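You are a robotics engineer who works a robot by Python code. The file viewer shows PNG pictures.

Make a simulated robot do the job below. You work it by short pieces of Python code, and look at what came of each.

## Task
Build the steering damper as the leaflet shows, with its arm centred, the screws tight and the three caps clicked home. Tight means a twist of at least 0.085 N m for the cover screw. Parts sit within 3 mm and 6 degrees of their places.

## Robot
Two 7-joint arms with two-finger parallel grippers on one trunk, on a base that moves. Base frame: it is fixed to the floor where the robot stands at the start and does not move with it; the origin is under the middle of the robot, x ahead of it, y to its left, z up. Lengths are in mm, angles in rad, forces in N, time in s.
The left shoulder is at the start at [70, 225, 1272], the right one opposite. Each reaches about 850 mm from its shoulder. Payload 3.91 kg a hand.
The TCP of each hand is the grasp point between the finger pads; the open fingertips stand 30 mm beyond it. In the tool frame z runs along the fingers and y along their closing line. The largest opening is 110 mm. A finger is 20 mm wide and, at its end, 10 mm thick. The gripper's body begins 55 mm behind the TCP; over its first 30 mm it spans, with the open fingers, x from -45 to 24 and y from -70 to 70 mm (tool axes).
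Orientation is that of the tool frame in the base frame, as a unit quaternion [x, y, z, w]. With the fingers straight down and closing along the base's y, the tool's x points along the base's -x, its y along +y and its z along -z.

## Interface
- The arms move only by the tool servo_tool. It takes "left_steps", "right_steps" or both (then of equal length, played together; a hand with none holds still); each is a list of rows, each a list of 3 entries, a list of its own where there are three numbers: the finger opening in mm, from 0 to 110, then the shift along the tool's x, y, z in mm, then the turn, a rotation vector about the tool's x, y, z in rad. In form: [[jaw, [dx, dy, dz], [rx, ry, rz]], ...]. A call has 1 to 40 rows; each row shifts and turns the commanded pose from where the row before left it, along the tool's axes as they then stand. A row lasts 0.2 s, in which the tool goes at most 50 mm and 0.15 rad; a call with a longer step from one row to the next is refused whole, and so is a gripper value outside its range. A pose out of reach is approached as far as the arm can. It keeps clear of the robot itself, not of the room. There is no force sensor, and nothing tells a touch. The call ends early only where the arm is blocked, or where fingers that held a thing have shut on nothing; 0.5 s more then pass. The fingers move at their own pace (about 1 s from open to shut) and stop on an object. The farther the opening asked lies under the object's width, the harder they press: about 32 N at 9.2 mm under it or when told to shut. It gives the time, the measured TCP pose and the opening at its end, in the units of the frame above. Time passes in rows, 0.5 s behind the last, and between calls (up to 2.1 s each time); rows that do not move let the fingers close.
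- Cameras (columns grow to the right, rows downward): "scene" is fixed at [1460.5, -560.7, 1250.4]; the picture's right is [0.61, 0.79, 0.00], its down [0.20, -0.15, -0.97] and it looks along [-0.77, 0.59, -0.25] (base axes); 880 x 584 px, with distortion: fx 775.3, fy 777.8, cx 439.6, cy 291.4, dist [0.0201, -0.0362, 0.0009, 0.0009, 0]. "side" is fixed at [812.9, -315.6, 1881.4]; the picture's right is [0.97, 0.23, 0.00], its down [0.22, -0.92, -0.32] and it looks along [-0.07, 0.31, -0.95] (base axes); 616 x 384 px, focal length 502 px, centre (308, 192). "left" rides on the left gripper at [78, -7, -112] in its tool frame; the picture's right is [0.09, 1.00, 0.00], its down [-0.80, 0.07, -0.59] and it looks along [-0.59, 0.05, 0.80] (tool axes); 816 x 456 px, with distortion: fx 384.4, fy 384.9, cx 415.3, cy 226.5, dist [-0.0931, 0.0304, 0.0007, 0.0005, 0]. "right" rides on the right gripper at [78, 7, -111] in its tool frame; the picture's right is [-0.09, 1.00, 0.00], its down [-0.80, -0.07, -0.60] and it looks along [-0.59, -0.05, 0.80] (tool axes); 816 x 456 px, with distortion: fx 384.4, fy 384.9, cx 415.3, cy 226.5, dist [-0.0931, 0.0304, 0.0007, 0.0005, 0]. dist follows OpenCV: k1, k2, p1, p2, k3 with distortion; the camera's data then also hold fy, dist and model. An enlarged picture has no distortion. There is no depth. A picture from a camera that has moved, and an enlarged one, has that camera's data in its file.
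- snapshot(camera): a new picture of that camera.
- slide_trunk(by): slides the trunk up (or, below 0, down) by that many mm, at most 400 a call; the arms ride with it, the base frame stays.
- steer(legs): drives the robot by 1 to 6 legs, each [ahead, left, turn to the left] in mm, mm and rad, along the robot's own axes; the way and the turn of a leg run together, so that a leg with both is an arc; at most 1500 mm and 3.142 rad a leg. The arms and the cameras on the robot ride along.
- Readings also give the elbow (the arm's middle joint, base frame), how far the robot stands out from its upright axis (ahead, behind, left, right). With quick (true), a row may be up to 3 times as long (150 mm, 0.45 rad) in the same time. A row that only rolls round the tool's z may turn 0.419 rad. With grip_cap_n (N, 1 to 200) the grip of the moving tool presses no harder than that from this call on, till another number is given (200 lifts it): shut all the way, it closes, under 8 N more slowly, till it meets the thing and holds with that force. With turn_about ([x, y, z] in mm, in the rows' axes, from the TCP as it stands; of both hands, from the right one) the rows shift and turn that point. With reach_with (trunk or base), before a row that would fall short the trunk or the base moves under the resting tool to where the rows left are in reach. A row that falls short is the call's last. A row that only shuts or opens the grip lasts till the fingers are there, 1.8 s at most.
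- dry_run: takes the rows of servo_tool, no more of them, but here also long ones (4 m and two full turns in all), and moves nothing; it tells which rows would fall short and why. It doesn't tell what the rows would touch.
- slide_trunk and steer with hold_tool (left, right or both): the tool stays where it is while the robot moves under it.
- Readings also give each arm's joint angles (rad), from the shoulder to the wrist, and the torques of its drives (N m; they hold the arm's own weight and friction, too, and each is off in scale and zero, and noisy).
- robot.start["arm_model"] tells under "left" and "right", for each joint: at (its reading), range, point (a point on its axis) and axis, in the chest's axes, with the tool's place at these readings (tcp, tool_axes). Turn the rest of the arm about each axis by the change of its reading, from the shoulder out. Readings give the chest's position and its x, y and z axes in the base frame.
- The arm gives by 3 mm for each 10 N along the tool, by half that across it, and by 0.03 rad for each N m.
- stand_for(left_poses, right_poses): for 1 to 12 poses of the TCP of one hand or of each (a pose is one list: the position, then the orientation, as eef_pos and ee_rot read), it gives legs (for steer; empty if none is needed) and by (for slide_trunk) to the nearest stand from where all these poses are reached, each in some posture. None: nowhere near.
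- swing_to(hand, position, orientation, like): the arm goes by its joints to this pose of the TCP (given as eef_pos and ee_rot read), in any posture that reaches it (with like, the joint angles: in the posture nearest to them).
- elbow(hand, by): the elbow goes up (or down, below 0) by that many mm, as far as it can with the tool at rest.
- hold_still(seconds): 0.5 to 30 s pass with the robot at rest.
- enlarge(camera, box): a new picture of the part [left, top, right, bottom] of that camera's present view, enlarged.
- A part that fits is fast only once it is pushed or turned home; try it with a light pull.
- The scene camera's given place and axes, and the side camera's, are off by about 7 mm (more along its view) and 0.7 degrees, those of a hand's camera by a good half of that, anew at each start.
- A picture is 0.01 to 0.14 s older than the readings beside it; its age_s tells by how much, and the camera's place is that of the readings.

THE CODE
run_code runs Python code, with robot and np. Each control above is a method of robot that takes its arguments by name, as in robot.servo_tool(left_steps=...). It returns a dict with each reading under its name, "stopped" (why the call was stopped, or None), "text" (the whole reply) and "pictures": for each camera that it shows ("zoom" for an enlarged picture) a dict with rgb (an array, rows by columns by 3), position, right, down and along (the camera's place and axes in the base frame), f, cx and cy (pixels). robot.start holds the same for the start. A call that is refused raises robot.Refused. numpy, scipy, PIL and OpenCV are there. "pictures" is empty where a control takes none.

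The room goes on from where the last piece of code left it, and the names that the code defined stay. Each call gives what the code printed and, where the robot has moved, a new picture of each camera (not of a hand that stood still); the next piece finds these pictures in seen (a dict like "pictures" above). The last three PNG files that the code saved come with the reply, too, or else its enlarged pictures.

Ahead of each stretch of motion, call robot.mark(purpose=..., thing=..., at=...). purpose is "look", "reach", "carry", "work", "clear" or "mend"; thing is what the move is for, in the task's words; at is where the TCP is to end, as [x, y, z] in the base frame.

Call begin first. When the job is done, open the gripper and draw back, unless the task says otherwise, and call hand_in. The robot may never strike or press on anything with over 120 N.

Request:
begin()

```text
The code runs in /workdir/runs/start0.
t: 0.0
left_eef_pos: [522.3, 273.8, 1109.1]
left_ee_rot: [0.0, 1.0, 0.0, 0.0]
left_gripper_width: 109.8
left_joint angles: [2.152, 0.761, -2.094, 1.588, -1.463, 0.405, 2.311]
left_joint torques: [13.47, -4.25, 6.55, -2.91, -0.13, 0.2, 0.11]
left_elbow: [268.2, 420.1, 1390.9]
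right_eef_pos: [511.7, -179.2, 1190.6]
right_ee_rot: [0.0, 1.0, 0.001, -0.001]
right_gripper_width: 109.9
right_joint angles: [2.346, 0.51, -2.117, 1.578, -1.463, 0.653, 2.487]
right_joint torques: [15.67, 0.07, 4.96, -4.1, -0.09, 0.01, -0.09]
right_elbow: [272.0, -357.6, 1451.9]
trunk travel left (down, up): [-767.0, 173.0]
robot x, y, heading: [-0.5, 0.2, -0.0]
stands out: [575.0, 265.0, 500.0, 435.0]
chest position: [5.9, 1.3, 1272.3]
chest axes: [[1.0, 0.0, -0.0045], [0.0, 1.0, -0.0005], [0.0045, 0.0005, 1.0]]
at 0 s; pictures: scene, right, left, side
```

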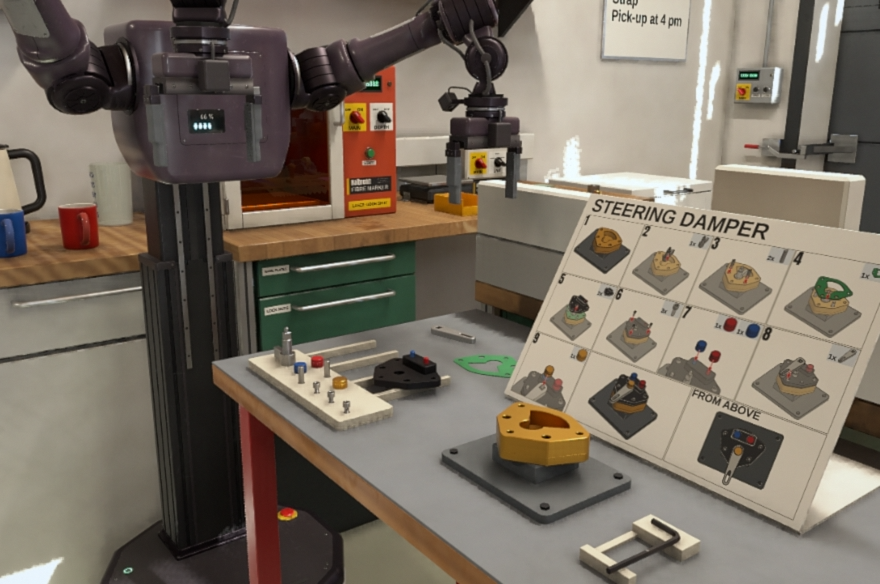

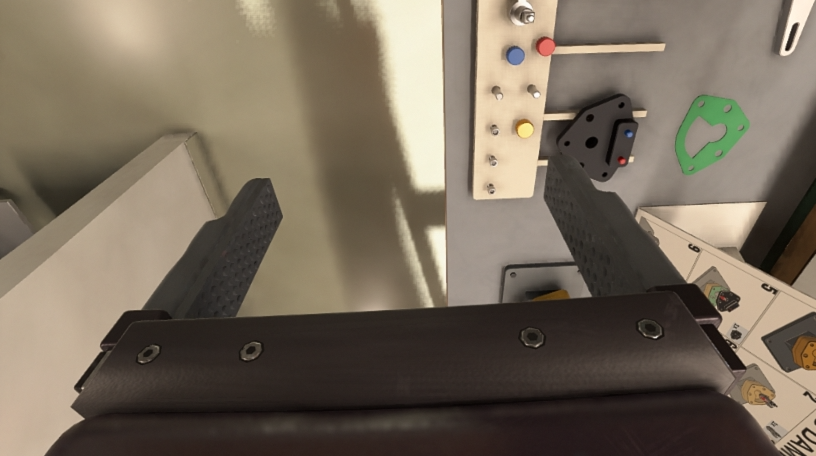

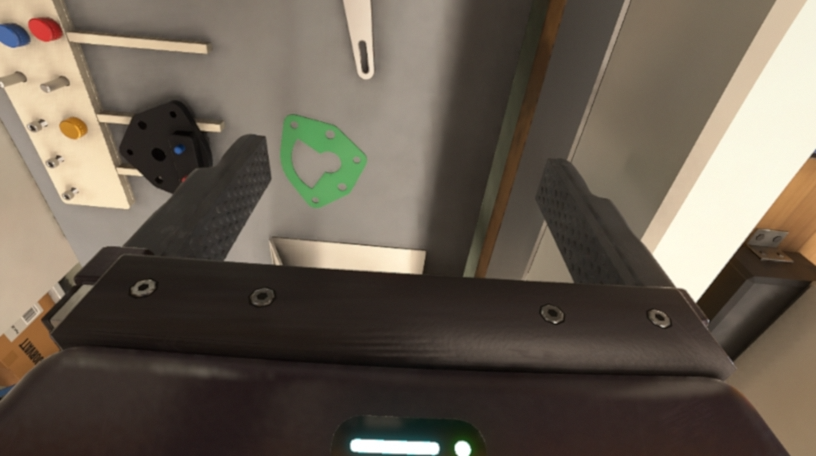

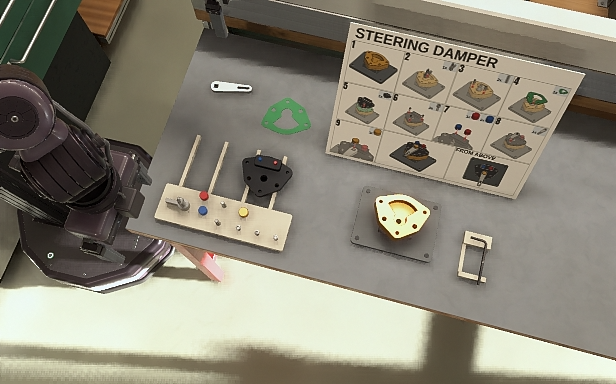

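```python
import PIL.Image as I, cv2
def sv(r,name,cam='zoom'):
    p=r['pictures'][cam]; I.fromarray(p['rgb']).save(name); return p
print(robot.start.keys())
print(robot.start['arm_model'])
for k,p in robot.start['pictures'].items():
    print(k,{a:(b if a!='rgb' else b.shape) for a,b in p.items()})
p=sv(robot.enlarge(camera='scene',box=[560,190,720,310]),'a.png');print(p['rgb'].shape)
p=sv(robot.enlarge(camera='scene',box=[690,220,880,360]),'b.png')
p=sv(robot.enlarge(camera='scene',box=[520,265,690,385]),'c.png')
```

```text
dict_keys(['stopped', 'text', 't', 'left_eef_pos', 'left_ee_rot', 'left_gripper_width', 'left_joint angles', 'left_joint torques', 'left_elbow', 'right_eef_pos', 'right_ee_rot', 'right_gripper_width', 'right_joint angles', 'right_joint torques', 'right_elbow', 'trunk travel left (down, up)', 'robot x, y, heading', 'stands out', 'chest position', 'chest axes', 'pictures', 'arm_model'])
{'left': {'at': [2.15269, 0.76131, -2.09405, 1.58842, -1.46293, 0.40492, 2.31082], 'range': [[-1.15192, 2.96706], [-0.40143, 2.56563], [-2.56563, 2.56563], [0.03491, 2.51327], [-1.46608, 1.46608], [-2.00713, 2.00713], [-3.00197, 3.00197]], 'point': [[64.3, 154.4, 0.6], [64.3, 224.4, 0.6], [118.6, 286.5, 36.7], [260.7, 418.8, 119.2], [490.6, 250.2, 100.7], [511.1, 272.1, 31.9], [511.6, 272.1, -23.1]], 'axis': [[0.0, -1.0, -0.0005], [-0.5534, -0.0004, 0.8329], [-0.603, -0.6896, -0.401], [0.1922, 0.3622, -0.9121], [-0.6165, -0.6785, -0.3994], [-0.7384, 0.6743, -0.0057], [-0.0082, -0.0005, 1.0]], 'slides': [False, False, False, False, False, False, False], 'tcp': [512.7, 272.2, -158.1], 'tool_axes': [[-1.0, 0.0001, -0.0082], [0.0001, 1.0, 0.0005], [0.0082, 0.0005, -1.0]]}, 'right': {'at': [2.3459, 0.50999, -2.11778, 1.57743, -1.46206, 0.65363, 2.48744], 'range': [[-1.15192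, 2.96706], [-0.40143, 2.56563], [-2.56563, 2.56563], [0.03491, 2.51327], [-1.46608, 1.46608], [-2.00713, 2.00713], [-3.00197, 3.00197]], 'point': [[64.3, -155.6, 0.4], [64.3, -225.6, 0.4], [120.2, -269.5, 55.6], [263.8, -357.2, 182.8], [463.8, -153.5, 172.1], [500.5, -181.2, 112.9], [500.9, -181.2, 57.9]], 'axis': [[0.0, -1.0, -0.0005], [0.703, 0.0003, -0.7112], [0.6207, -0.4884, 0.6133], [-0.4198, 0.4536, 0.7861], [0.6251, -0.4834, 0.6128], [0.6086, 0.7935, 0.0052], [0.0079, 0.0004, -1.0]], 'slides': [False, False, False, False, False, False, False], 'tcp': [502.0, -181.1, -77.1], 'tool_axes': [[-1.0, 0.0001, -0.0079], [0.0, 1.0, 0.0004], [0.0079, 0.0004, -1.0]]}}
scene {'position': array([1460.5, -560.7, 1250.4]), 'right': array([0.609 , 0.7932, 0.    ]), 'down': array([ 0.2009, -0.1543, -0.9674]), 'along': array([-0.7673,  0.5891, -0.2533]), 'f': 775.3, 'cx': 439.6, 'cy': 291.4, 'fy': 777.8, 'dist': array([ 0.0201, -0.0362,  0.0009,  0.0009,  0.    ]), 'model': 'radial', 'age_s': 0.078, 'rgb': (584, 880, 3)}
right {'position': array([ 434.6, -172.4, 1302.9]), 'right': array([ 0.0866,  0.9962, -0.0013]), 'down': array([ 0.8015, -0.069 ,  0.594 ]), 'along': array([ 0.5917, -0.0524, -0.8045]), 'f': 384.4, 'cx': 415.3, 'cy': 226.5, 'fy': 384.9, 'dist': array([-0.0931,  0.0304,  0.0007,  0.0005,  0.    ]), 'model': 'radial', 'age_s': 0.025, 'rgb': (456, 816, 3)}
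left {'position': array([ 445.5,  266.2, 1220.9]), 'right': array([-8.730e-02,  9.961e-01, -1.000e-04]), 'down': array([0.8013, 0.0703, 0.5942]), 'along': array([ 0.5919,  0.0518, -0.8044]), 'f': 384.4, 'cx': 415.3, 'cy': 226.5, 'fy': 384.9, 'dist': array([-0.0931,  0.0304,  0.0007,  0.0005,  0.    ]), 'model': 'radial', 'age_s': 0.037, 'rgb': (456, 816, 3)}
side {'position': array([ 812.9, -315.6, 1881.4]), 'right': array([0.9729, 0.2312, 0.    ]), 'down': array([ 0.219 , -0.9215, -0.3208]), 'along': array([-0.0742,  0.3121, -0.9471]), 'f': 502.3, 'cx': 308.0, 'cy': 192.0, 'age_s': 0.111, 'rgb': (384, 616, 3)}
(580, 880, 3)
at 0 s; pictures: a.png, b.png, c.png
```

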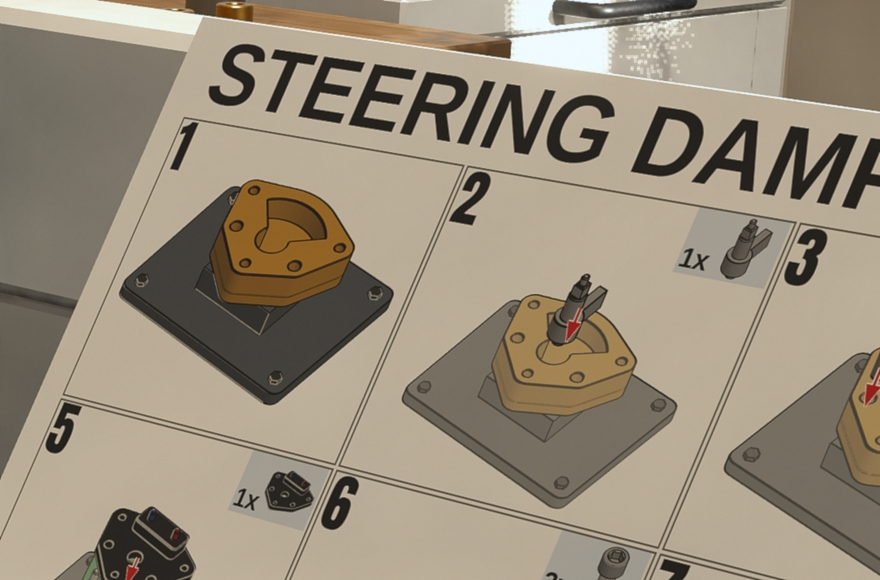

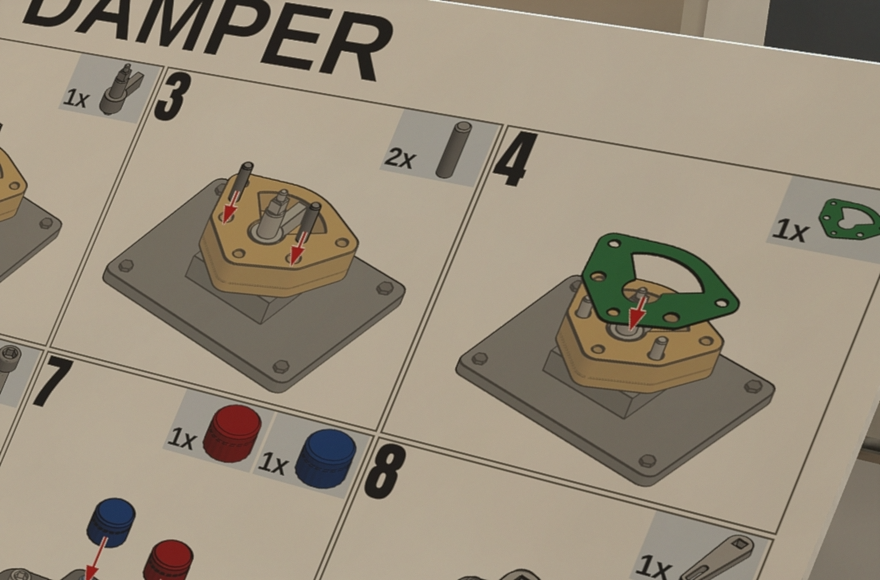

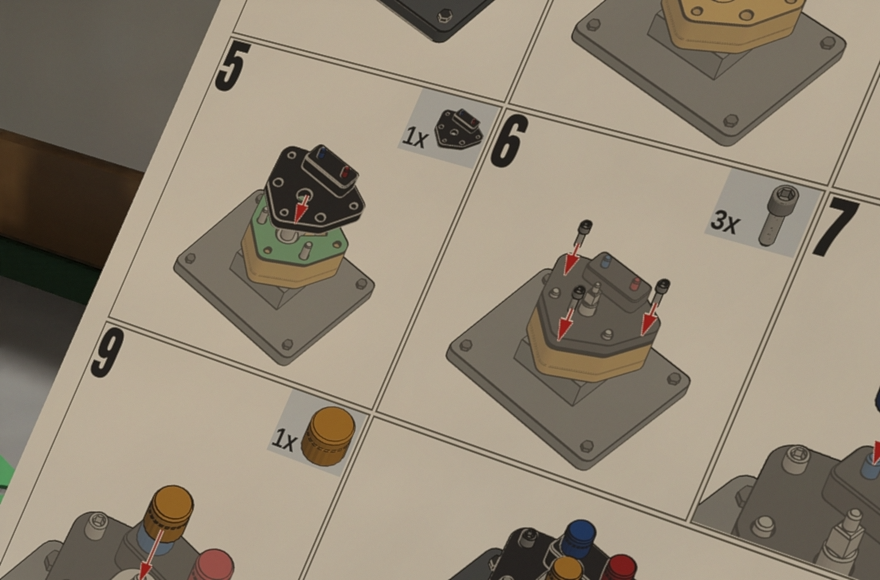

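```python
p=sv(robot.enlarge(camera='scene',box=[650,295,860,440]),'a.png')
p=sv(robot.enlarge(camera='scene',box=[495,325,685,455]),'b.png')
p=sv(robot.enlarge(camera='scene',box=[660,385,830,505]),'c.png')
```

```text
at 0 s; pictures: a.png, b.png, c.png
```

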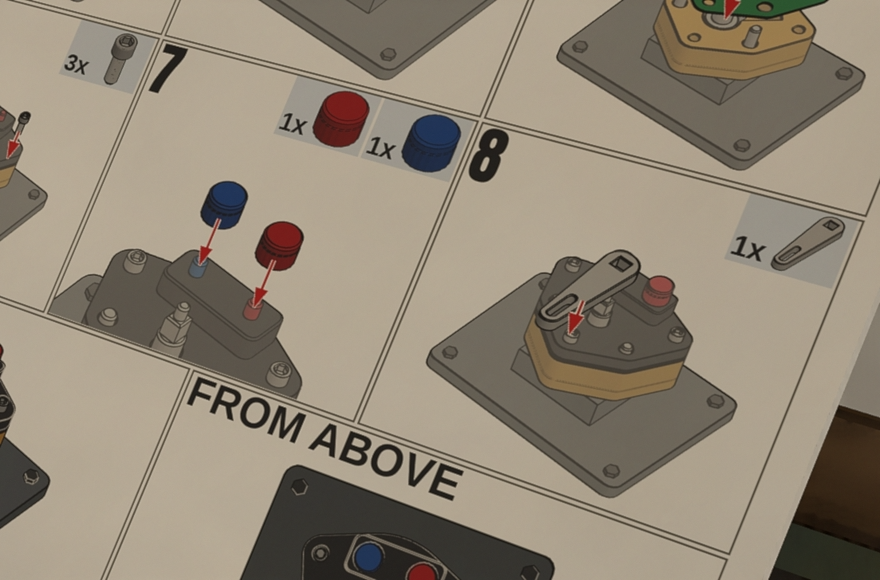

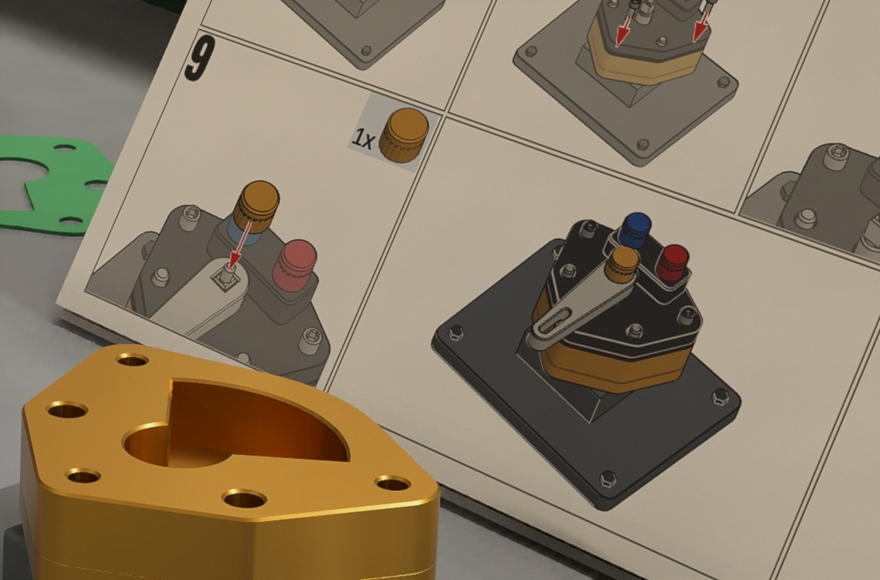

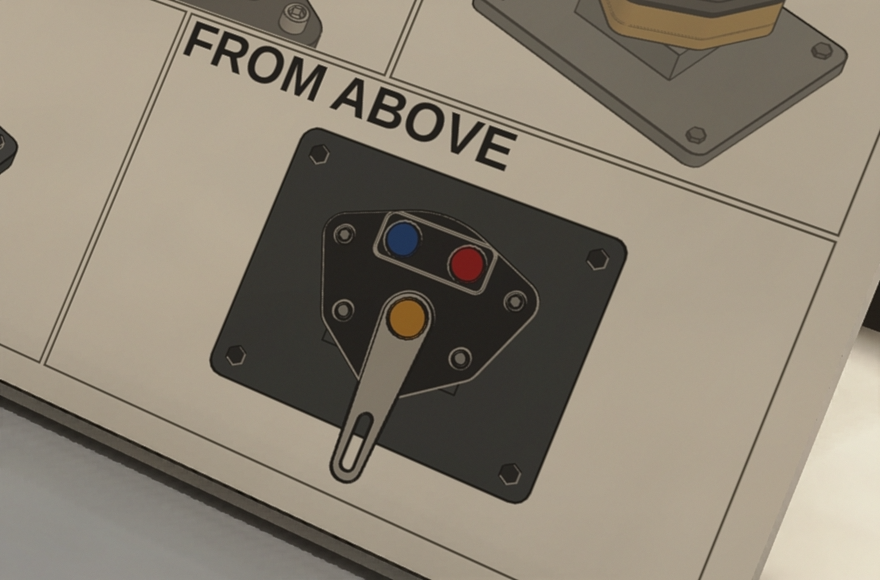

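```python
Z={}
Z['s_tray']=sv(robot.enlarge(camera='scene',box=[245,315,405,435]),'a.png')
Z['s_house']=sv(robot.enlarge(camera='scene',box=[470,385,620,490]),'b.png')
Z['s_cover']=sv(robot.enlarge(camera='scene',box=[360,310,525,420]),'c.png')
print({a:(b if a!='rgb' else b.shape) for a,b in Z['s_tray'].items()})
```

```text
{'position': array([1460.5, -560.7, 1250.4]), 'right': array([0.609 , 0.7932, 0.    ]), 'down': array([ 0.2009, -0.1543, -0.9674]), 'along': array([-0.7673,  0.5891, -0.2533]), 'f': 3765.3, 'cx': 996.1, 'cy': -114.0, 'age_s': 0.078, 'rgb': (580, 880, 3)}
at 0 s; pictures: a.png, b.png, c.png
```

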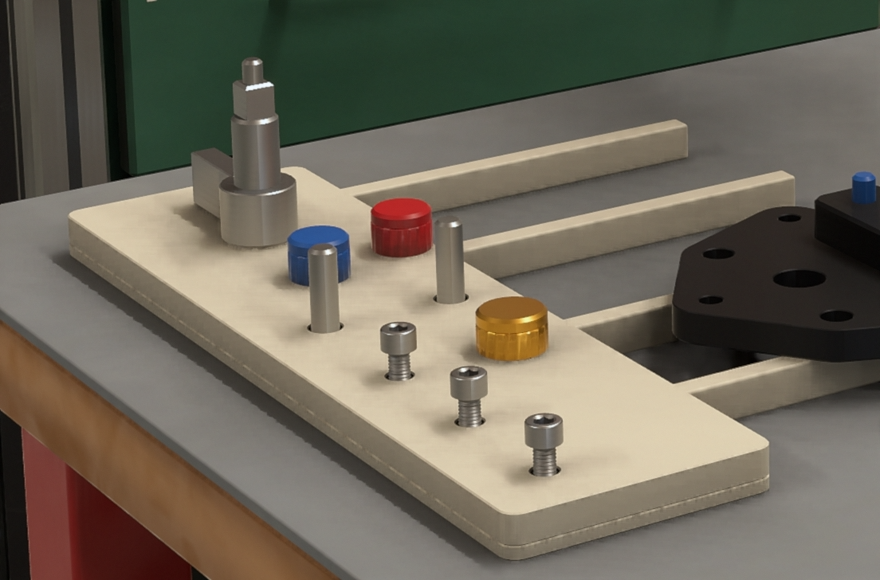

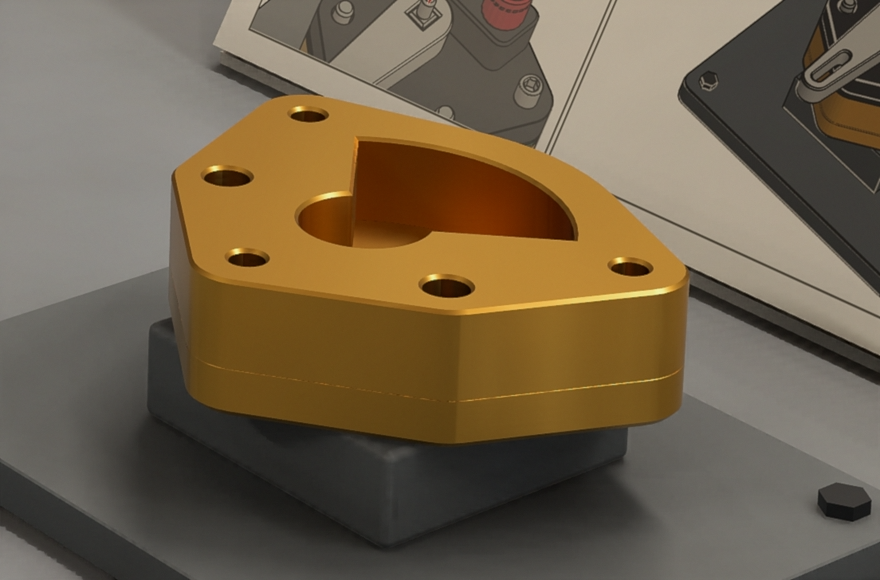

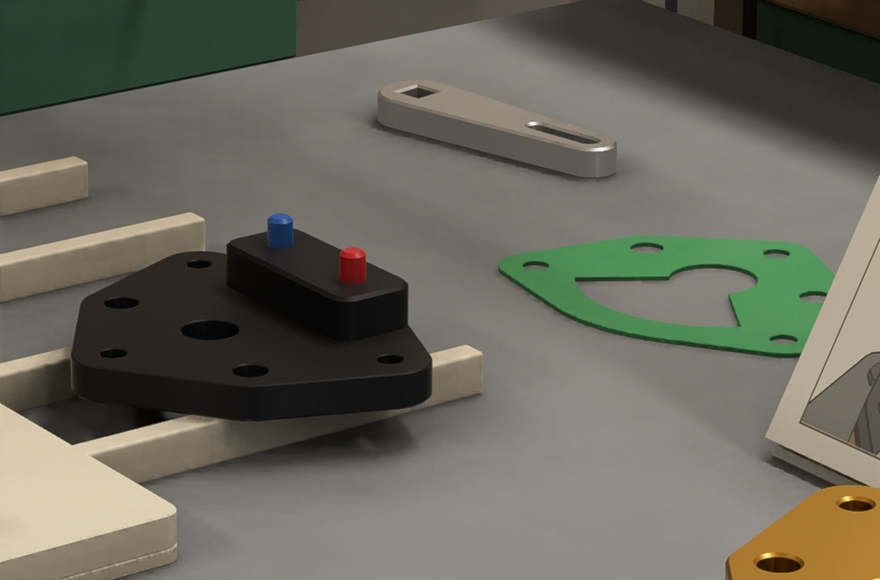

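```python
Z['d_tray']=sv(robot.enlarge(camera='side',box=[150,165,300,260]),'a.png')
Z['d_house']=sv(robot.enlarge(camera='side',box=[345,180,445,265]),'b.png')
Z['d_cover']=sv(robot.enlarge(camera='side',box=[195,70,325,155]),'c.png')
print({a:(b if a!='rgb' else b.shape) for a,b in Z['d_tray'].items()})
```

```text
{'position': array([ 812.9, -315.6, 1881.4]), 'right': array([0.9729, 0.2312, 0.    ]), 'down': array([ 0.219 , -0.9215, -0.3208]), 'along': array([-0.0742,  0.3121, -0.9471]), 'f': 2030.3, 'cx': 643.5, 'cy': 109.1, 'age_s': 0.111, 'rgb': (384, 616, 3)}
at 0 s; pictures: a.png, b.png, c.png
```

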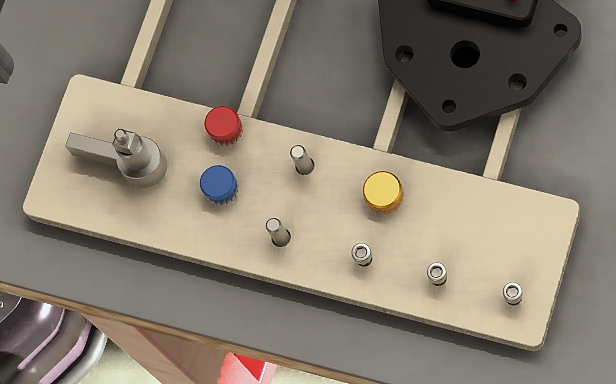

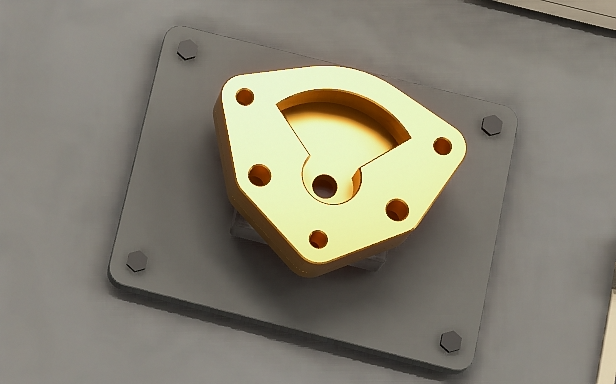

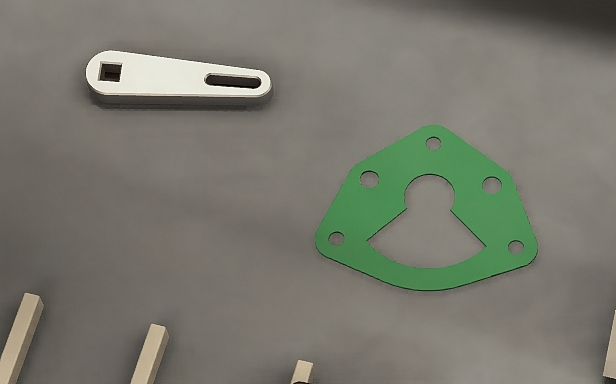

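```python
Z['s_key']=sv(robot.enlarge(camera='scene',box=[570,500,710,584]),'a.png')
Z['d_key']=sv(robot.enlarge(camera='side',box=[425,222,525,292]),'b.png')
Z['d_cover2']=sv(robot.enlarge(camera='side',box=[220,140,320,205]),'c.png')
print(robot.start['text'])
print([x for x in dir(robot) if not x.startswith('_')])
```

```text
t: 0.0
left_eef_pos: [522.3, 273.8, 1109.1]
left_ee_rot: [0.0, 1.0, 0.0, 0.0]
left_gripper_width: 109.8
left_joint angles: [2.152, 0.761, -2.094, 1.588, -1.463, 0.405, 2.311]
left_joint torques: [13.47, -4.25, 6.55, -2.91, -0.13, 0.2, 0.11]
left_elbow: [268.2, 420.1, 1390.9]
right_eef_pos: [511.7, -179.2, 1190.6]
right_ee_rot: [0.0, 1.0, 0.001, -0.001]
right_gripper_width: 109.9
right_joint angles: [2.346, 0.51, -2.117, 1.578, -1.463, 0.653, 2.487]
right_joint torques: [15.67, 0.07, 4.96, -4.1, -0.09, 0.01, -0.09]
right_elbow: [272.0, -357.6, 1451.9]
trunk travel left (down, up): [-767.0, 173.0]
robot x, y, heading: [-0.5, 0.2, -0.0]
stands out: [575.0, 265.0, 500.0, 435.0]
chest position: [5.9, 1.3, 1272.3]
chest axes: [[1.0, 0.0, -0.0045], [0.0, 1.0, -0.0005], [0.0045, 0.0005, 1.0]]
['Refused', 'start']
at 0 s; pictures: a.png, b.png, c.png
```

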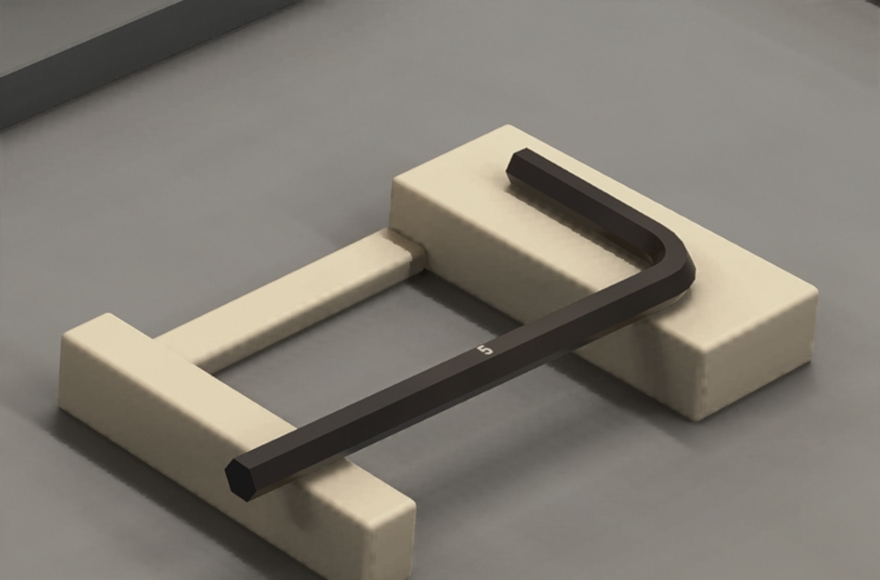

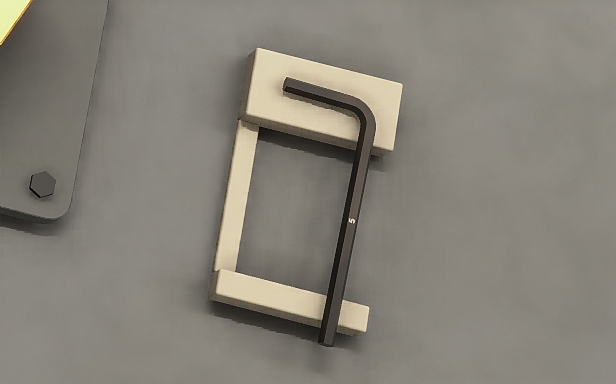

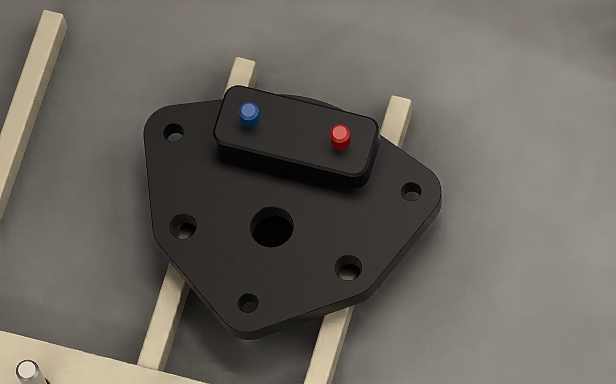

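```python
from scipy.spatial.transform import Rotation as Rot
np.set_printoptions(precision=2,suppress=True,linewidth=160)
def camR(p): return np.array([p['right'],p['down'],p['along']],float).T
def norm_xy(p,uv):
    uv=np.asarray(uv,float).reshape(-1,2)
    fx=p['f'];fy=p.get('fy',fx)
    if 'dist' in p and p['dist'] is not None:
        K=np.array([[fx,0,p['cx']],[0,fy,p['cy']],[0,0,1]])
        return cv2.undistortPointsIter(uv.reshape(-1,1,2),K,np.array(p['dist'],float),None,None,(3,50,1e-10)).reshape(-1,2)
    return np.c_[(uv[:,0]-p['cx'])/fx,(uv[:,1]-p['cy'])/fy]
def ray(p,uv):
    n=norm_xy(p,uv)[0]; d=camR(p)@np.r_[n,1]; return np.array(p['position'],float),d/np.linalg.norm(d)
def tri(rs):
    A=np.zeros((3,3));b=np.zeros(3)
    for o,d in rs:
        M=np.eye(3)-np.outer(d,d);A+=M;b+=M@o
    X=np.linalg.solve(A,b)
    return X,[float(np.linalg.norm((np.eye(3)-np.outer(d,d))@(X-o))) for o,d in rs]
def onz(r,z): o,d=r; return o+d*(z-o[2])/d[2]
M={'vane_top':(('s_tray',(253,61)),('d_tray',(121,134))),
'red':(('s_tray',(401,209)),('d_tray',(223,122))),
'blue':(('s_tray',(319,236)),('d_tray',(218,182))),
'gold':(('s_tray',(511,311)),('d_tray',(382,189))),
'dow1':(('s_tray',(323,248)),('d_tray',(273,225))),
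'dow2':(('s_tray',(448,220)),('d_tray',(297,152))),
'sc1':(('s_tray',(398,329)),('d_tray',(361,252))),
'sc2':(('s_tray',(468,373)),('d_tray',(436,272))),
'sc3':(('s_tray',(543,421)),('d_tray',(513,292))),
'hL':(('s_house',(308,114)),('d_house',(245,96))),
'hR':(('s_house',(630,266)),('d_house',(442,146))),
'hF':(('s_house',(247,257)),('d_house',(318,239))),
'dL':(('s_house',(227,175)),('d_house',(260,174))),
'dR':(('s_house',(447,285)),('d_house',(397,209))),
'cL':(('s_cover',(199,264)),('d_cover2',(174,132))),
'cR':(('s_cover',(390,359)),('d_cover2',(411,191))),
'cF':(('s_cover',(113,353)),('d_cover2',(248,303))),
'cC':(('s_cover',(210,329)),('d_cover2',(271,227))),
'cblue':(('s_cover',(280,217)),('d_cover2',(249,110))),
'cred':(('s_cover',(352,252)),('d_cover2',(340,133))),
'g1':(('s_cover',(536,265)),('d_cover',(336,239))),
'g2':(('s_cover',(783,339)),('d_cover',(516,247))),
'g3':(('s_cover',(775,253)),('d_cover',(433,143))),
'armsq':(('s_cover',(416,92)),('d_cover',(111,72))),
'armslot':(('s_cover',(564,132)),('d_cover',(233,81))),
'keylong':(('s_key',(240,480)),('d_key',(327,343))),
'keyshort':(('s_key',(517,166)),('d_key',(285,85))),
}
for k,v in M.items():
    print(k,*tri([ray(Z[a],b) for a,b in v]))
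S=robot.start['pictures']
for uv in [(128,230),(616,356),(205,25),(616,130),(326,152),(517,199)]:
    print(uv,onz(ray(S['side'],uv),795))
```

```text
vane_top [483.9  -78.73 918.33] [8.038445501529695, 8.038445501529623]
red [518.89 -49.84 875.81] [8.580488584541424, 8.580488584541586]
blue [526.43 -81.36 876.28] [8.077792317805452, 8.077792317805425]
gold [609.18 -65.41 874.99] [8.51202255465668, 8.512022554656705]
dow1 [563.47 -99.16 887.32] [7.896191324517136, 7.896191324516996]
dow2 [564.   -59.38 887.27] [8.260638892255864, 8.260638892255786]
sc1 [ 608.64 -100.51  877.69] [8.16354600716052, 8.16354600716056]
sc2 [ 648.59 -101.82  878.17] [8.117541490925339, 8.117541490925284]
sc3 [ 689.12 -103.09  878.59] [8.310133958770976, 8.3101339587711]
hL [880.09  11.26 909.97] [9.430586900848704, 9.43058690084886]
hR [969.3    8.69 910.49] [9.326131188740074, 9.326131188740048]
hF [923.75 -45.99 910.61] [9.01371414859956, 9.013714148599576]
dL [893.41 -22.99 910.42] [9.33757706003031, 9.337577060030352]
dR [954.85 -24.61 910.65] [9.237984716636594, 9.237984716636557]
cL [586.29  44.06 872.25] [9.174186441929608, 9.174186441929635]
cR [676.14  41.58 872.78] [9.203416492541363, 9.203416492541225]
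cF [630.27 -13.34 872.88] [8.743175518424485, 8.743175518424403]
cC [630.65  16.65 872.79] [8.799478240006456, 8.799478240006545]
cblue [614.51  51.28 892.11] [9.199388167115885, 9.199388167115815]
cred [648.47  50.19 892.1 ] [9.2825403173809, 9.282540317380866]
g1 [597.02 154.29 851.4 ] [9.490861676139948, 9.490861676139872]
g2 [685.49 170.22 852.01] [9.975364635638233, 9.975364635638195]
g3 [630.57 217.47 851.35] [10.236499311535155, 10.236499311534976]
armsq [462.05 214.88 858.84] [10.251073498872332, 10.251073498872207]
armslot [524.43 224.52 859.41] [9.722867648307925, 9.72286764830767]
keylong [1104.65 -101.17  869.02] [9.44857577336361, 9.448575773363574]
keyshort [1077.18   -8.16  868.01] [9.42178885945796, 9.421788859457957]
(128, 230) [ 358.52 -137.17  795.  ]
(616, 356) [1426.28 -157.57  795.  ]
(205, 25) [364.98 422.58 795.  ]
(616, 130) [1405.88  363.9   795.  ]
(326, 152) [745.97 148.6  795.  ]
(517, 199) [1193.84  135.89  795.  ]
at 0 s; pictures: none, as the robot has not moved
```

```python
RD={}
def zoom(name,cam,box,save=None):
    r=robot.enlarge(camera=cam,box=[int(round(b)) for b in box]); p=r['pictures']['zoom']; p['cam']=cam; Z[name]=p
    if save: I.fromarray(p['rgb']).save(save)
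    return r
for k in Z: Z[k]['cam']='scene' if k[0]=='s' else 'side'
r=zoom('r0_a','right',[440,0,640,112],'a.png')
print(r.keys()); print(r['text'])
r=zoom('r0_b','right',[465,90,665,202],'b.png')
r=zoom('r0_c','right',[640,85,800,180],'c.png')
r=robot.snapshot(camera='right'); print(r.keys()); print(r['text'])
print({a:(b if a!='rgb' else b.shape) for a,b in Z['r0_a'].items()})
print(robot.start['left_ee_rot'],robot.start['right_ee_rot'],robot.start['right_eef_pos'])
```

```text
dict_keys(['stopped', 'text', '3.65 times; it has an f, cx and cy of its own', 'pictures'])
3.65 times; it has an f, cx and cy of its own
dict_keys(['stopped', 'text', 'taken', 'pictures'])
taken
{'position': array([ 434.6, -172.4, 1302.9]), 'right': array([ 0.09,  1.  , -0.  ]), 'down': array([ 0.8 , -0.07,  0.59]), 'along': array([ 0.59, -0.05, -0.8 ]), 'f': 1404.6, 'cx': -71.2, 'cy': 874.2, 'age_s': 0.025, 'rgb': (453, 816, 3), 'cam': 'right'}
[0.0, 1.0, 0.0, 0.0] [0.0, 1.0, 0.001, -0.001] [511.7, -179.2, 1190.6]
at 0 s; pictures: a.png, b.png, c.png
```

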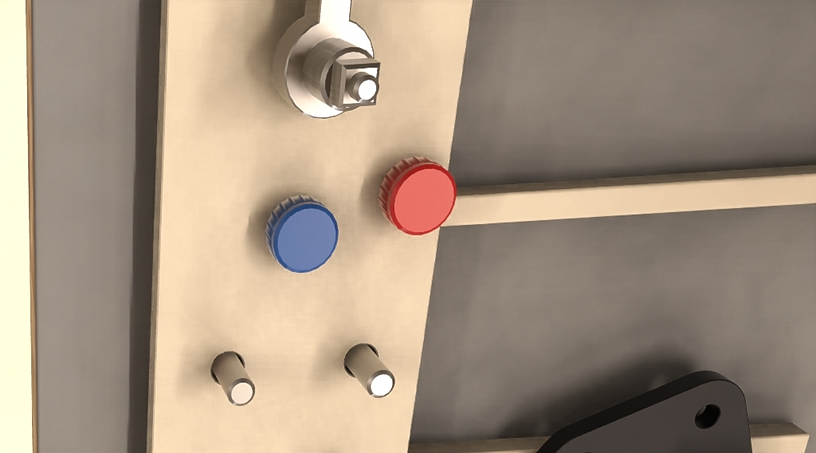

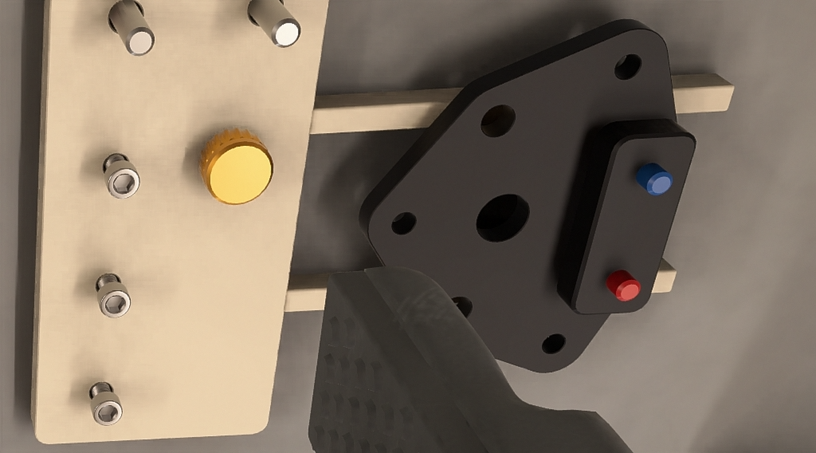

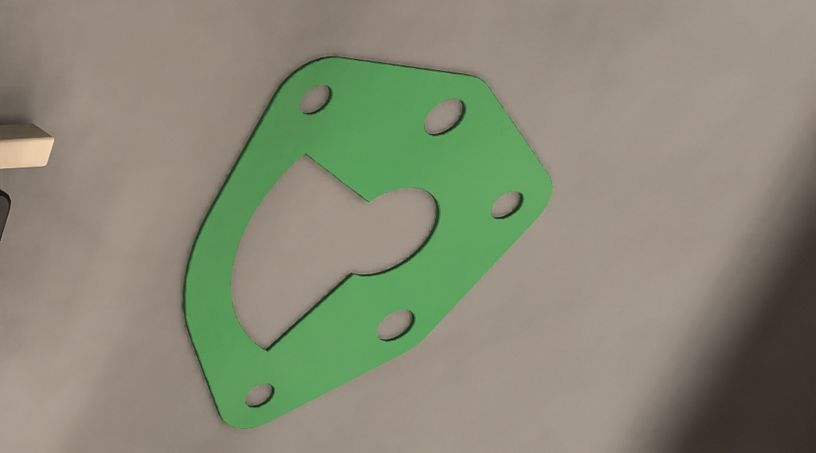

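```python
r=zoom('l0_a','left',[0,0,240,210],'a.png')
r=zoom('l0_b','left',[230,100,430,215],'b.png')
r=zoom('r0_floor','right',[0,0,450,330],'c.png')
```

```text
at 0 s; pictures: a.png, b.png, c.png
```

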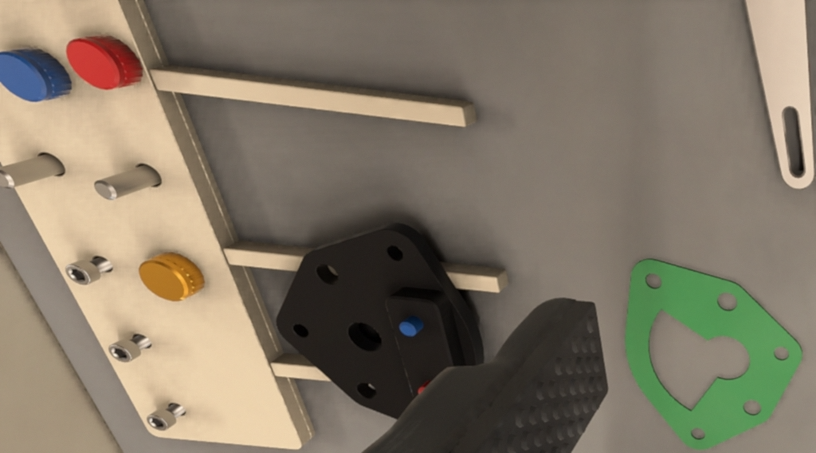

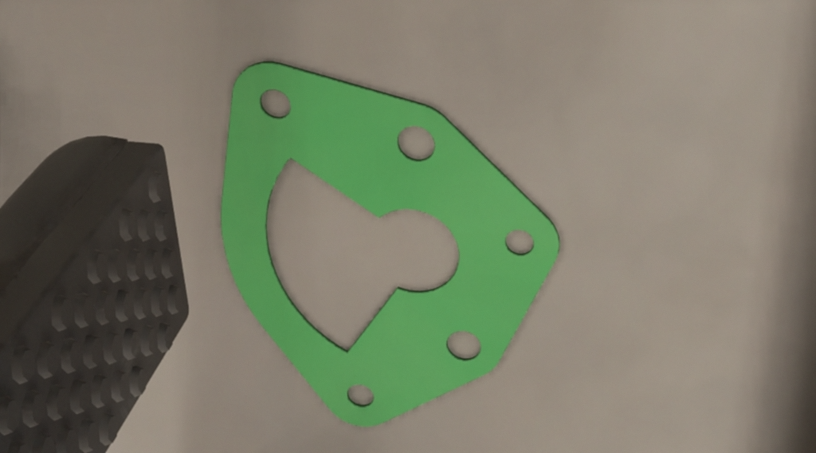

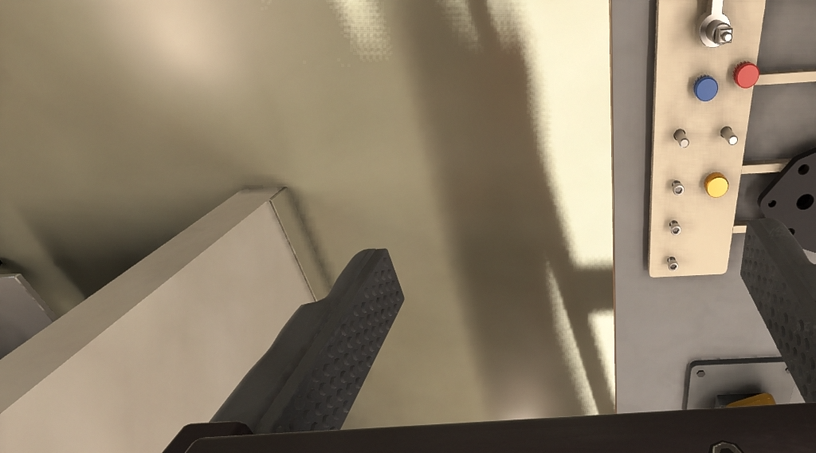

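```python
from scipy.optimize import least_squares
OBS=[(k,a,b) for k,v in M.items() for a,b in v]
OBS+=[('vane_top','r0_a',(367,88)),('red','r0_a',(422,199)),('blue','r0_a',(305,237)),('dow1','r0_a',(241,392)),('dow2','r0_a',(381,384)),('cL','r0_a',(708,416)),
('gold','r0_b',(239,175)),('sc1','r0_b',(124,183)),('sc2','r0_b',(115,303)),('sc3','r0_b',(107,411)),('cL','r0_b',(628,66)),('cR','r0_b',(553,343)),('cF','r0_b',(403,223)),('cC','r0_b',(503,218)),('cblue','r0_b',(658,182)),('cred','r0_b',(627,289)),
('g1','r0_c',(315,99)),('g2','r0_c',(259,395)),('g3','r0_c',(507,205)),('g4','r0_c',(444,117)),('g5','r0_c',(395,325)),
('g1','l0_b',(275,103)),('g2','l0_b',(360,395)),('g3','l0_b',(519,242)),('g4','l0_b',(416,143)),('g5','l0_b',(463,345)),
('g4','d_cover',(369,179)),('g5','d_cover',(491,185)),('g4','s_cover',(647,247)),
('red','l0_a',(97,62)),('dow2','l0_a',(107,189)),('gold','l0_a',(165,279)),('sc1','l0_a',(77,274)),('sc2','l0_a',(120,353)),('sc3','l0_a',(157,422)),('cL','l0_a',(395,253)),('cF','l0_a',(301,330)),('cC','l0_a',(365,336)),('cblue','l0_a',(407,328)),('armslot','l0_a',(794,143))]
# simple BA: one 6-dof correction per camera (in the camera's own axes)
CAL={c:np.zeros(6) for c in ['scene','side','left','right']}
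def cpose(p,cal=None):
    c=(cal or CAL)[p['cam']]; R=camR(p); u,s,vt=np.linalg.svd(R); R=u@vt
    return np.array(p['position'],float)+R@c[:3], R@Rot.from_rotvec(c[3:]).as_matrix()
names=sorted({o[0] for o in OBS})
X0=np.array([tri([ray(Z[a],b) for k,a,b in OBS if k==n])[0] for n in names])
def res(x):
    cal={c:x[6*i:6*i+6] for i,c in enumerate(CAL)}; X=x[24:].reshape(-1,3); r=[]
    ps={a:cpose(Z[a],cal) for a in {o[1] for o in OBS}}
    for k,a,b in OBS:
        o,R=ps[a]; v=R.T@(X[names.index(k)]-o); p=Z[a]
        r+=[(v[0]/v[2]*p['f']+p['cx']-b[0])/0.8,(v[1]/v[2]*p['f']+p['cy']-b[1])/0.8]
    for c in cal:
        s=1 if c in('scene','side') else .55
        r+=list(cal[c][:3]/(s*np.array([4,4,7])))+list(cal[c][3:]/(s*0.007))
    for g in [('hL','hR','hF','dL','dR'),('cL','cR','cF','cC'),('g1','g2','g3','g4','g5'),('sc1','sc2','sc3'),('dow1','dow2'),('red','blue')]:
        z=np.array([X[names.index(n),2] for n in g]); r+=list((z-z.mean())/0.1)
    return np.array(r)
s=least_squares(res,np.r_[np.zeros(24),X0.ravel()],x_scale='jac')
for i,c in enumerate(CAL): CAL[c]=s.x[6*i:6*i+6]; print(c,CAL[c][:3],np.degrees(CAL[c][3:]))
P={n:s.x[24+3*i:27+3*i] for i,n in enumerate(names)}
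for n in P: print(n,P[n])
print(np.sqrt(np.mean(s.fun[:2*len(OBS)]**2)))
def cray(p,uv):
    o,R=cpose(p); d=R@np.r_[norm_xy(p,uv)[0],1]; return o,d/np.linalg.norm(d)
for uv in [(288,187),(240,190),(315,298),(22,275),(55,320)]: print(uv,onz(cray(Z['r0_floor'],uv),0))
for c in S: S[c]['cam']=c
for uv in [(128,230),(616,356),(205,25),(326,152),(517,199)]:
    print(uv,onz(cray(S['side'],uv),850))
for uv in [(220,280),(20,245),(55,280),(105,292),(155,272),(172,247)]:
    print(uv,onz(cray(S['side'],uv),0),onz(cray(S['side'],uv),200))
print('leaflet top',tri([cray(S['side'],(351,22)),cray(S['scene'],(594,193))]))
```

```text
scene [ 5.6  -2.94 -6.44] [ 0.16  0.38 -0.3 ]
side [-3.32  0.9   2.2 ] [-0.1  -0.    0.17]
left [-1.13  2.57  1.47] [ 0.18  0.12 -0.02]
right [-0.01 -3.41 -0.59] [ 0.36 -0.19 -0.14]
armslot [529.05 227.49 863.94]
armsq [466.65 217.86 863.37]
blue [527.53 -76.99 878.68]
cC [633.14  20.51 875.93]
cF [632.48  -9.52 875.91]
cL [589.04  47.8  875.9 ]
cR [678.75  45.09 875.91]
cblue [617.01  54.74 895.29]
cred [650.9   53.74 895.2 ]
dL [895.25 -19.8  912.42]
dR [956.9  -21.41 912.42]
dow1 [565.25 -95.2  890.32]
dow2 [566.26 -55.3  890.32]
g1 [600.7  157.65 855.4 ]
g2 [689.   173.53 855.42]
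g3 [634.84 220.46 855.44]
g4 [608.47 193.5  855.42]
g5 [669.16 204.3  855.42]
gold [611.31 -61.64 877.96]
hF [925.54 -42.66 912.42]
hL [882.38  14.28 912.39]
hR [971.73  11.85 912.43]
keylong [1106.7   -98.21  869.37]
keyshort [1080.06   -5.14  869.42]
red [520.39 -45.6  878.61]
sc1 [610.18 -96.65 880.69]
sc2 [650.   -97.81 880.7 ]
sc3 [689.87 -99.   880.67]
vane_top [485.71 -74.59 921.66]
0.6191580314943976
(288, 187) [  883.49 -1020.82     0.  ]
(240, 190) [  880.58 -1158.75     0.  ]
(315, 298) [ 1253.52 -1095.44     0.  ]
(22, 275) [ 1091.84 -1980.79     0.  ]
(55, 320) [ 1267.81 -2003.35     0.  ]
(128, 230) [ 379.31 -148.41  850.  ]
(616, 356) [1390.2  -170.54  850.  ]
(205, 25) [387.33 380.96 850.  ]
(326, 152) [747.03 120.93 850.  ]
(517, 199) [1170.78  107.66  850.  ]
(220, 280) [ 423.03 -112.92    0.  ] [ 464.19 -134.59  200.  ]
(20, 245) [-357.36 -159.4     0.  ] [-233.14 -176.12  200.  ]
(55, 280) [-176.11 -253.49    0.  ] [ -71.19 -260.2   200.  ]
(105, 292) [  21.16 -252.66    0.  ] [ 105.09 -259.45  200.  ]
(155, 272) [ 177.4  -139.87    0.  ] [ 244.7  -158.67  200.  ]
(172, 247) [209.63 -34.38   0.  ] [273.5  -64.41 200.  ]
leaflet top (array([ 752.53,  265.81, 1118.65]), [0.8299736017374741, 0.8299736017374097])
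at 0 s; pictures: none, as the robot has not moved
```

```python
AM=robot.start['arm_model']
def fk(h,q,full=False):
    m=AM[h]; R=np.eye(3); t=np.zeros(3); pts=[];axs=[]
    for i in range(7):
        a=np.array(m['axis'][i]);a=a/np.linalg.norm(a);p=np.array(m['point'][i])
        pts.append(R@p+t);axs.append(R@a)
        Ri=Rot.from_rotvec(a*(q[i]-m['at'][i])).as_matrix()
        t=t+R@(p-Ri@p);R=R@Ri
    T=np.array(m['tool_axes']).T;u,s,vt=np.linalg.svd(T);T=u@vt
    if full: return R@np.array(m['tcp'])+t,R@T,np.array(pts),np.array(axs)
    return R@np.array(m['tcp'])+t,R@T
RD0=np.diag([-1.,1,-1])
def Rz(d): return Rot.from_euler('z',d,degrees=True).as_matrix()
def down(psi): return Rz(psi)@RD0
def ik(h,p,R,q0,w=0.02):
    lo,hi=np.array(AM[h]['range']).T
    def f(q):
        a,B=fk(h,q); m=np.minimum(q-lo,hi-q)[:6]
        return np.r_[(a-p),300*Rot.from_matrix(B@R.T).as_rotvec(),w*(q-q0)[:6],0.5*np.maximum(0,0.25-m)]
    lo2=lo.copy();hi2=hi.copy();lo2[6]=-9;hi2[6]=9
    s=least_squares(f,np.clip(q0,lo2+1e-3,hi2-1e-3),bounds=(lo2,hi2)); return s.x,np.linalg.norm(s.fun[:6])
T={'vane':(486,-75,920),'sc1':(610,-97,905),'sc3':(690,-99,905),'gask':(640,185,884),'arm':(490,221,885),'cover':(633,25,900),'house':(926,-12,945),'househi':(926,-12,1040)}
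for st in [(850,-420,1272),(850,-420,1350),(880,-400,1320),(850,-460,1272)]:
    print(st)
    for n,p in T.items():
        pc=Rz(90).T@(np.array(p)-st); q,e=ik('left',pc,Rz(90).T@down(0),np.array(AM['left']['at'])-[0,0,0,0,0,0,1.5])
        print('  ',n,q,round(e,2),Rz(90)@fk('left',q,True)[2][3]+st)
def pose7(p,R): return [float(x) for x in p]+[float(x) for x in Rot.from_matrix(R).as_quat()]
r=robot.stand_for(left_poses=[pose7(p,down(0)) for p in T.values()],right_poses=[pose7((1107,-60,895),down(90))]); print(r['text'])
zoom('s_under','scene',[60,330,520,584],'a.png')
zoom('s_hand','scene',[400,40,560,210],'b.png')
zoom('s_rhand','scene',[110,10,300,190],'c.png')
```

```text
(850, -420, 1272)
   vane [ 1.95  1.41 -2.32  2.07 -1.22 -0.12  0.61] 0.0 [ 331.49 -293.95 1283.38]
   sc1 [ 1.84  1.03 -2.32  2.24 -1.08 -0.19  1.11] 0.0 [ 376.29 -190.73 1305.1 ]
   sc3 [ 1.76  0.72 -2.21  2.22 -1.07 -0.18  1.41] 0.0 [ 440.57 -121.25 1307.51]
   gask [ 1.59  0.31 -2.19  0.94 -1.06  0.36  0.72] 0.0 [ 548.4   -65.14 1266.88]
   arm [ 1.42  0.24 -2.42  0.28 -1.06  0.77  0.32] 0.0 [ 567.19  -66.47 1214.73]
   cover [ 1.76  0.74 -2.2   1.81 -1.05  0.03  1.03] 0.0 [ 434.86 -125.61 1305.77]
   house [ 1.75 -0.07 -1.99  1.53 -1.15  0.2   1.6 ] 0.0 [ 664.34  -61.18 1319.27]
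   househi [ 1.97 -0.03 -1.9   1.61 -1.22  0.39  1.64] 0.0 [ 653.47  -77.57 1383.47]
(850, -420, 1350)
   vane [ 1.68  1.3  -2.32  1.93 -0.96 -0.18  0.57] 0.0 [ 340.79 -259.25 1348.34]
   sc1 [ 1.59  0.95 -2.32  2.06 -0.9  -0.31  1.  ] 0.0 [ 390.61 -168.31 1341.23]
   sc3 [ 1.57  0.65 -2.28  2.05 -0.92 -0.3   1.3 ] 0.0 [ 457.23 -106.88 1337.97]
   gask [ 1.41  0.2  -2.27  0.71 -0.93  0.41  0.7 ] 0.0 [ 580.51  -64.45 1290.99]
   arm [ 1.26  0.21 -2.57  0.21 -0.76  0.84  0.56] 9.92 [ 574.98  -78.88 1244.67]
   cover [ 1.58  0.67 -2.24  1.65 -0.91 -0.04  0.97] 0.0 [ 452.61 -109.95 1340.56]
   house [ 1.58 -0.12 -2.08  1.4  -1.06  0.1   1.54] 0.0 [ 678.05  -59.66 1345.45]
   househi [ 1.79 -0.06 -1.97  1.55 -1.17  0.23  1.61] 0.0 [ 661.71  -62.76 1408.09]
(880, -400, 1320)
   vane [ 1.8   1.49 -2.32  2.   -1.09 -0.19  0.46] 0.0 [ 357.85 -293.73 1316.84]
   sc1 [ 1.67  1.15 -2.32  2.18 -0.99 -0.32  0.92] 0.0 [ 387.94 -198.64 1321.09]
   sc3 [ 1.66  0.8  -2.31  2.19 -0.96 -0.32  1.27] 0.0 [ 450.45 -115.96 1327.56]
   gask [ 1.5   0.39 -2.2   0.97 -0.98  0.3   0.69] 0.0 [ 556.31  -53.38 1291.31]
   arm [ 1.33  0.29 -2.4   0.27 -0.96  0.74  0.32] 0.0 [ 581.45  -56.3  1237.81]
   cover [ 1.67  0.81 -2.26  1.79 -0.95 -0.06  0.94] 0.0 [ 449.19 -117.27 1330.9 ]
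   house [ 1.66  0.01 -2.05  1.62 -1.09  0.07  1.61] 0.0 [ 671.8   -36.03 1339.4 ]
   househi [ 1.86  0.06 -1.92  1.74 -1.19  0.23  1.67] 0.0 [ 656.24  -45.85 1400.67]
(850, -460, 1272)
   vane [ 1.94  1.27 -2.32  1.94 -1.17 -0.04  0.62] 0.0 [ 343.16 -295.44 1297.13]
   sc1 [ 1.83  0.96 -2.28  2.11 -1.07 -0.11  1.07] 0.0 [ 389.07 -213.49 1308.36]
   sc3 [ 1.77  0.69 -2.19  2.1  -1.06 -0.1   1.33] 0.0 [ 447.32 -156.3  1309.07]
   gask [ 1.5   0.1  -2.32  0.52 -1.07  0.59  0.6 ] 0.0 [ 609.32  -97.33 1238.98]
   arm [ 1.41  0.21 -2.57  0.25 -0.89  0.88  0.49] 23.45 [ 574.51 -105.91 1210.76]
   cover [ 1.73  0.66 -2.18  1.64 -1.06  0.1   0.96] 0.0 [ 453.38 -151.   1302.38]
   house [ 1.74 -0.1  -2.01  1.37 -1.15  0.26  1.49] 0.0 [ 672.5  -101.73 1315.06]
   househi [ 1.96 -0.07 -1.95  1.45 -1.22  0.43  1.52] 0.0 [ 663.79 -117.19 1379.36]
legs: [[750.0, -225.0, 0.0], [0.0, 0.0, 0.524]]
by: 100.0
at 0 s; pictures: scene, side, a.png, b.png, c.png
```

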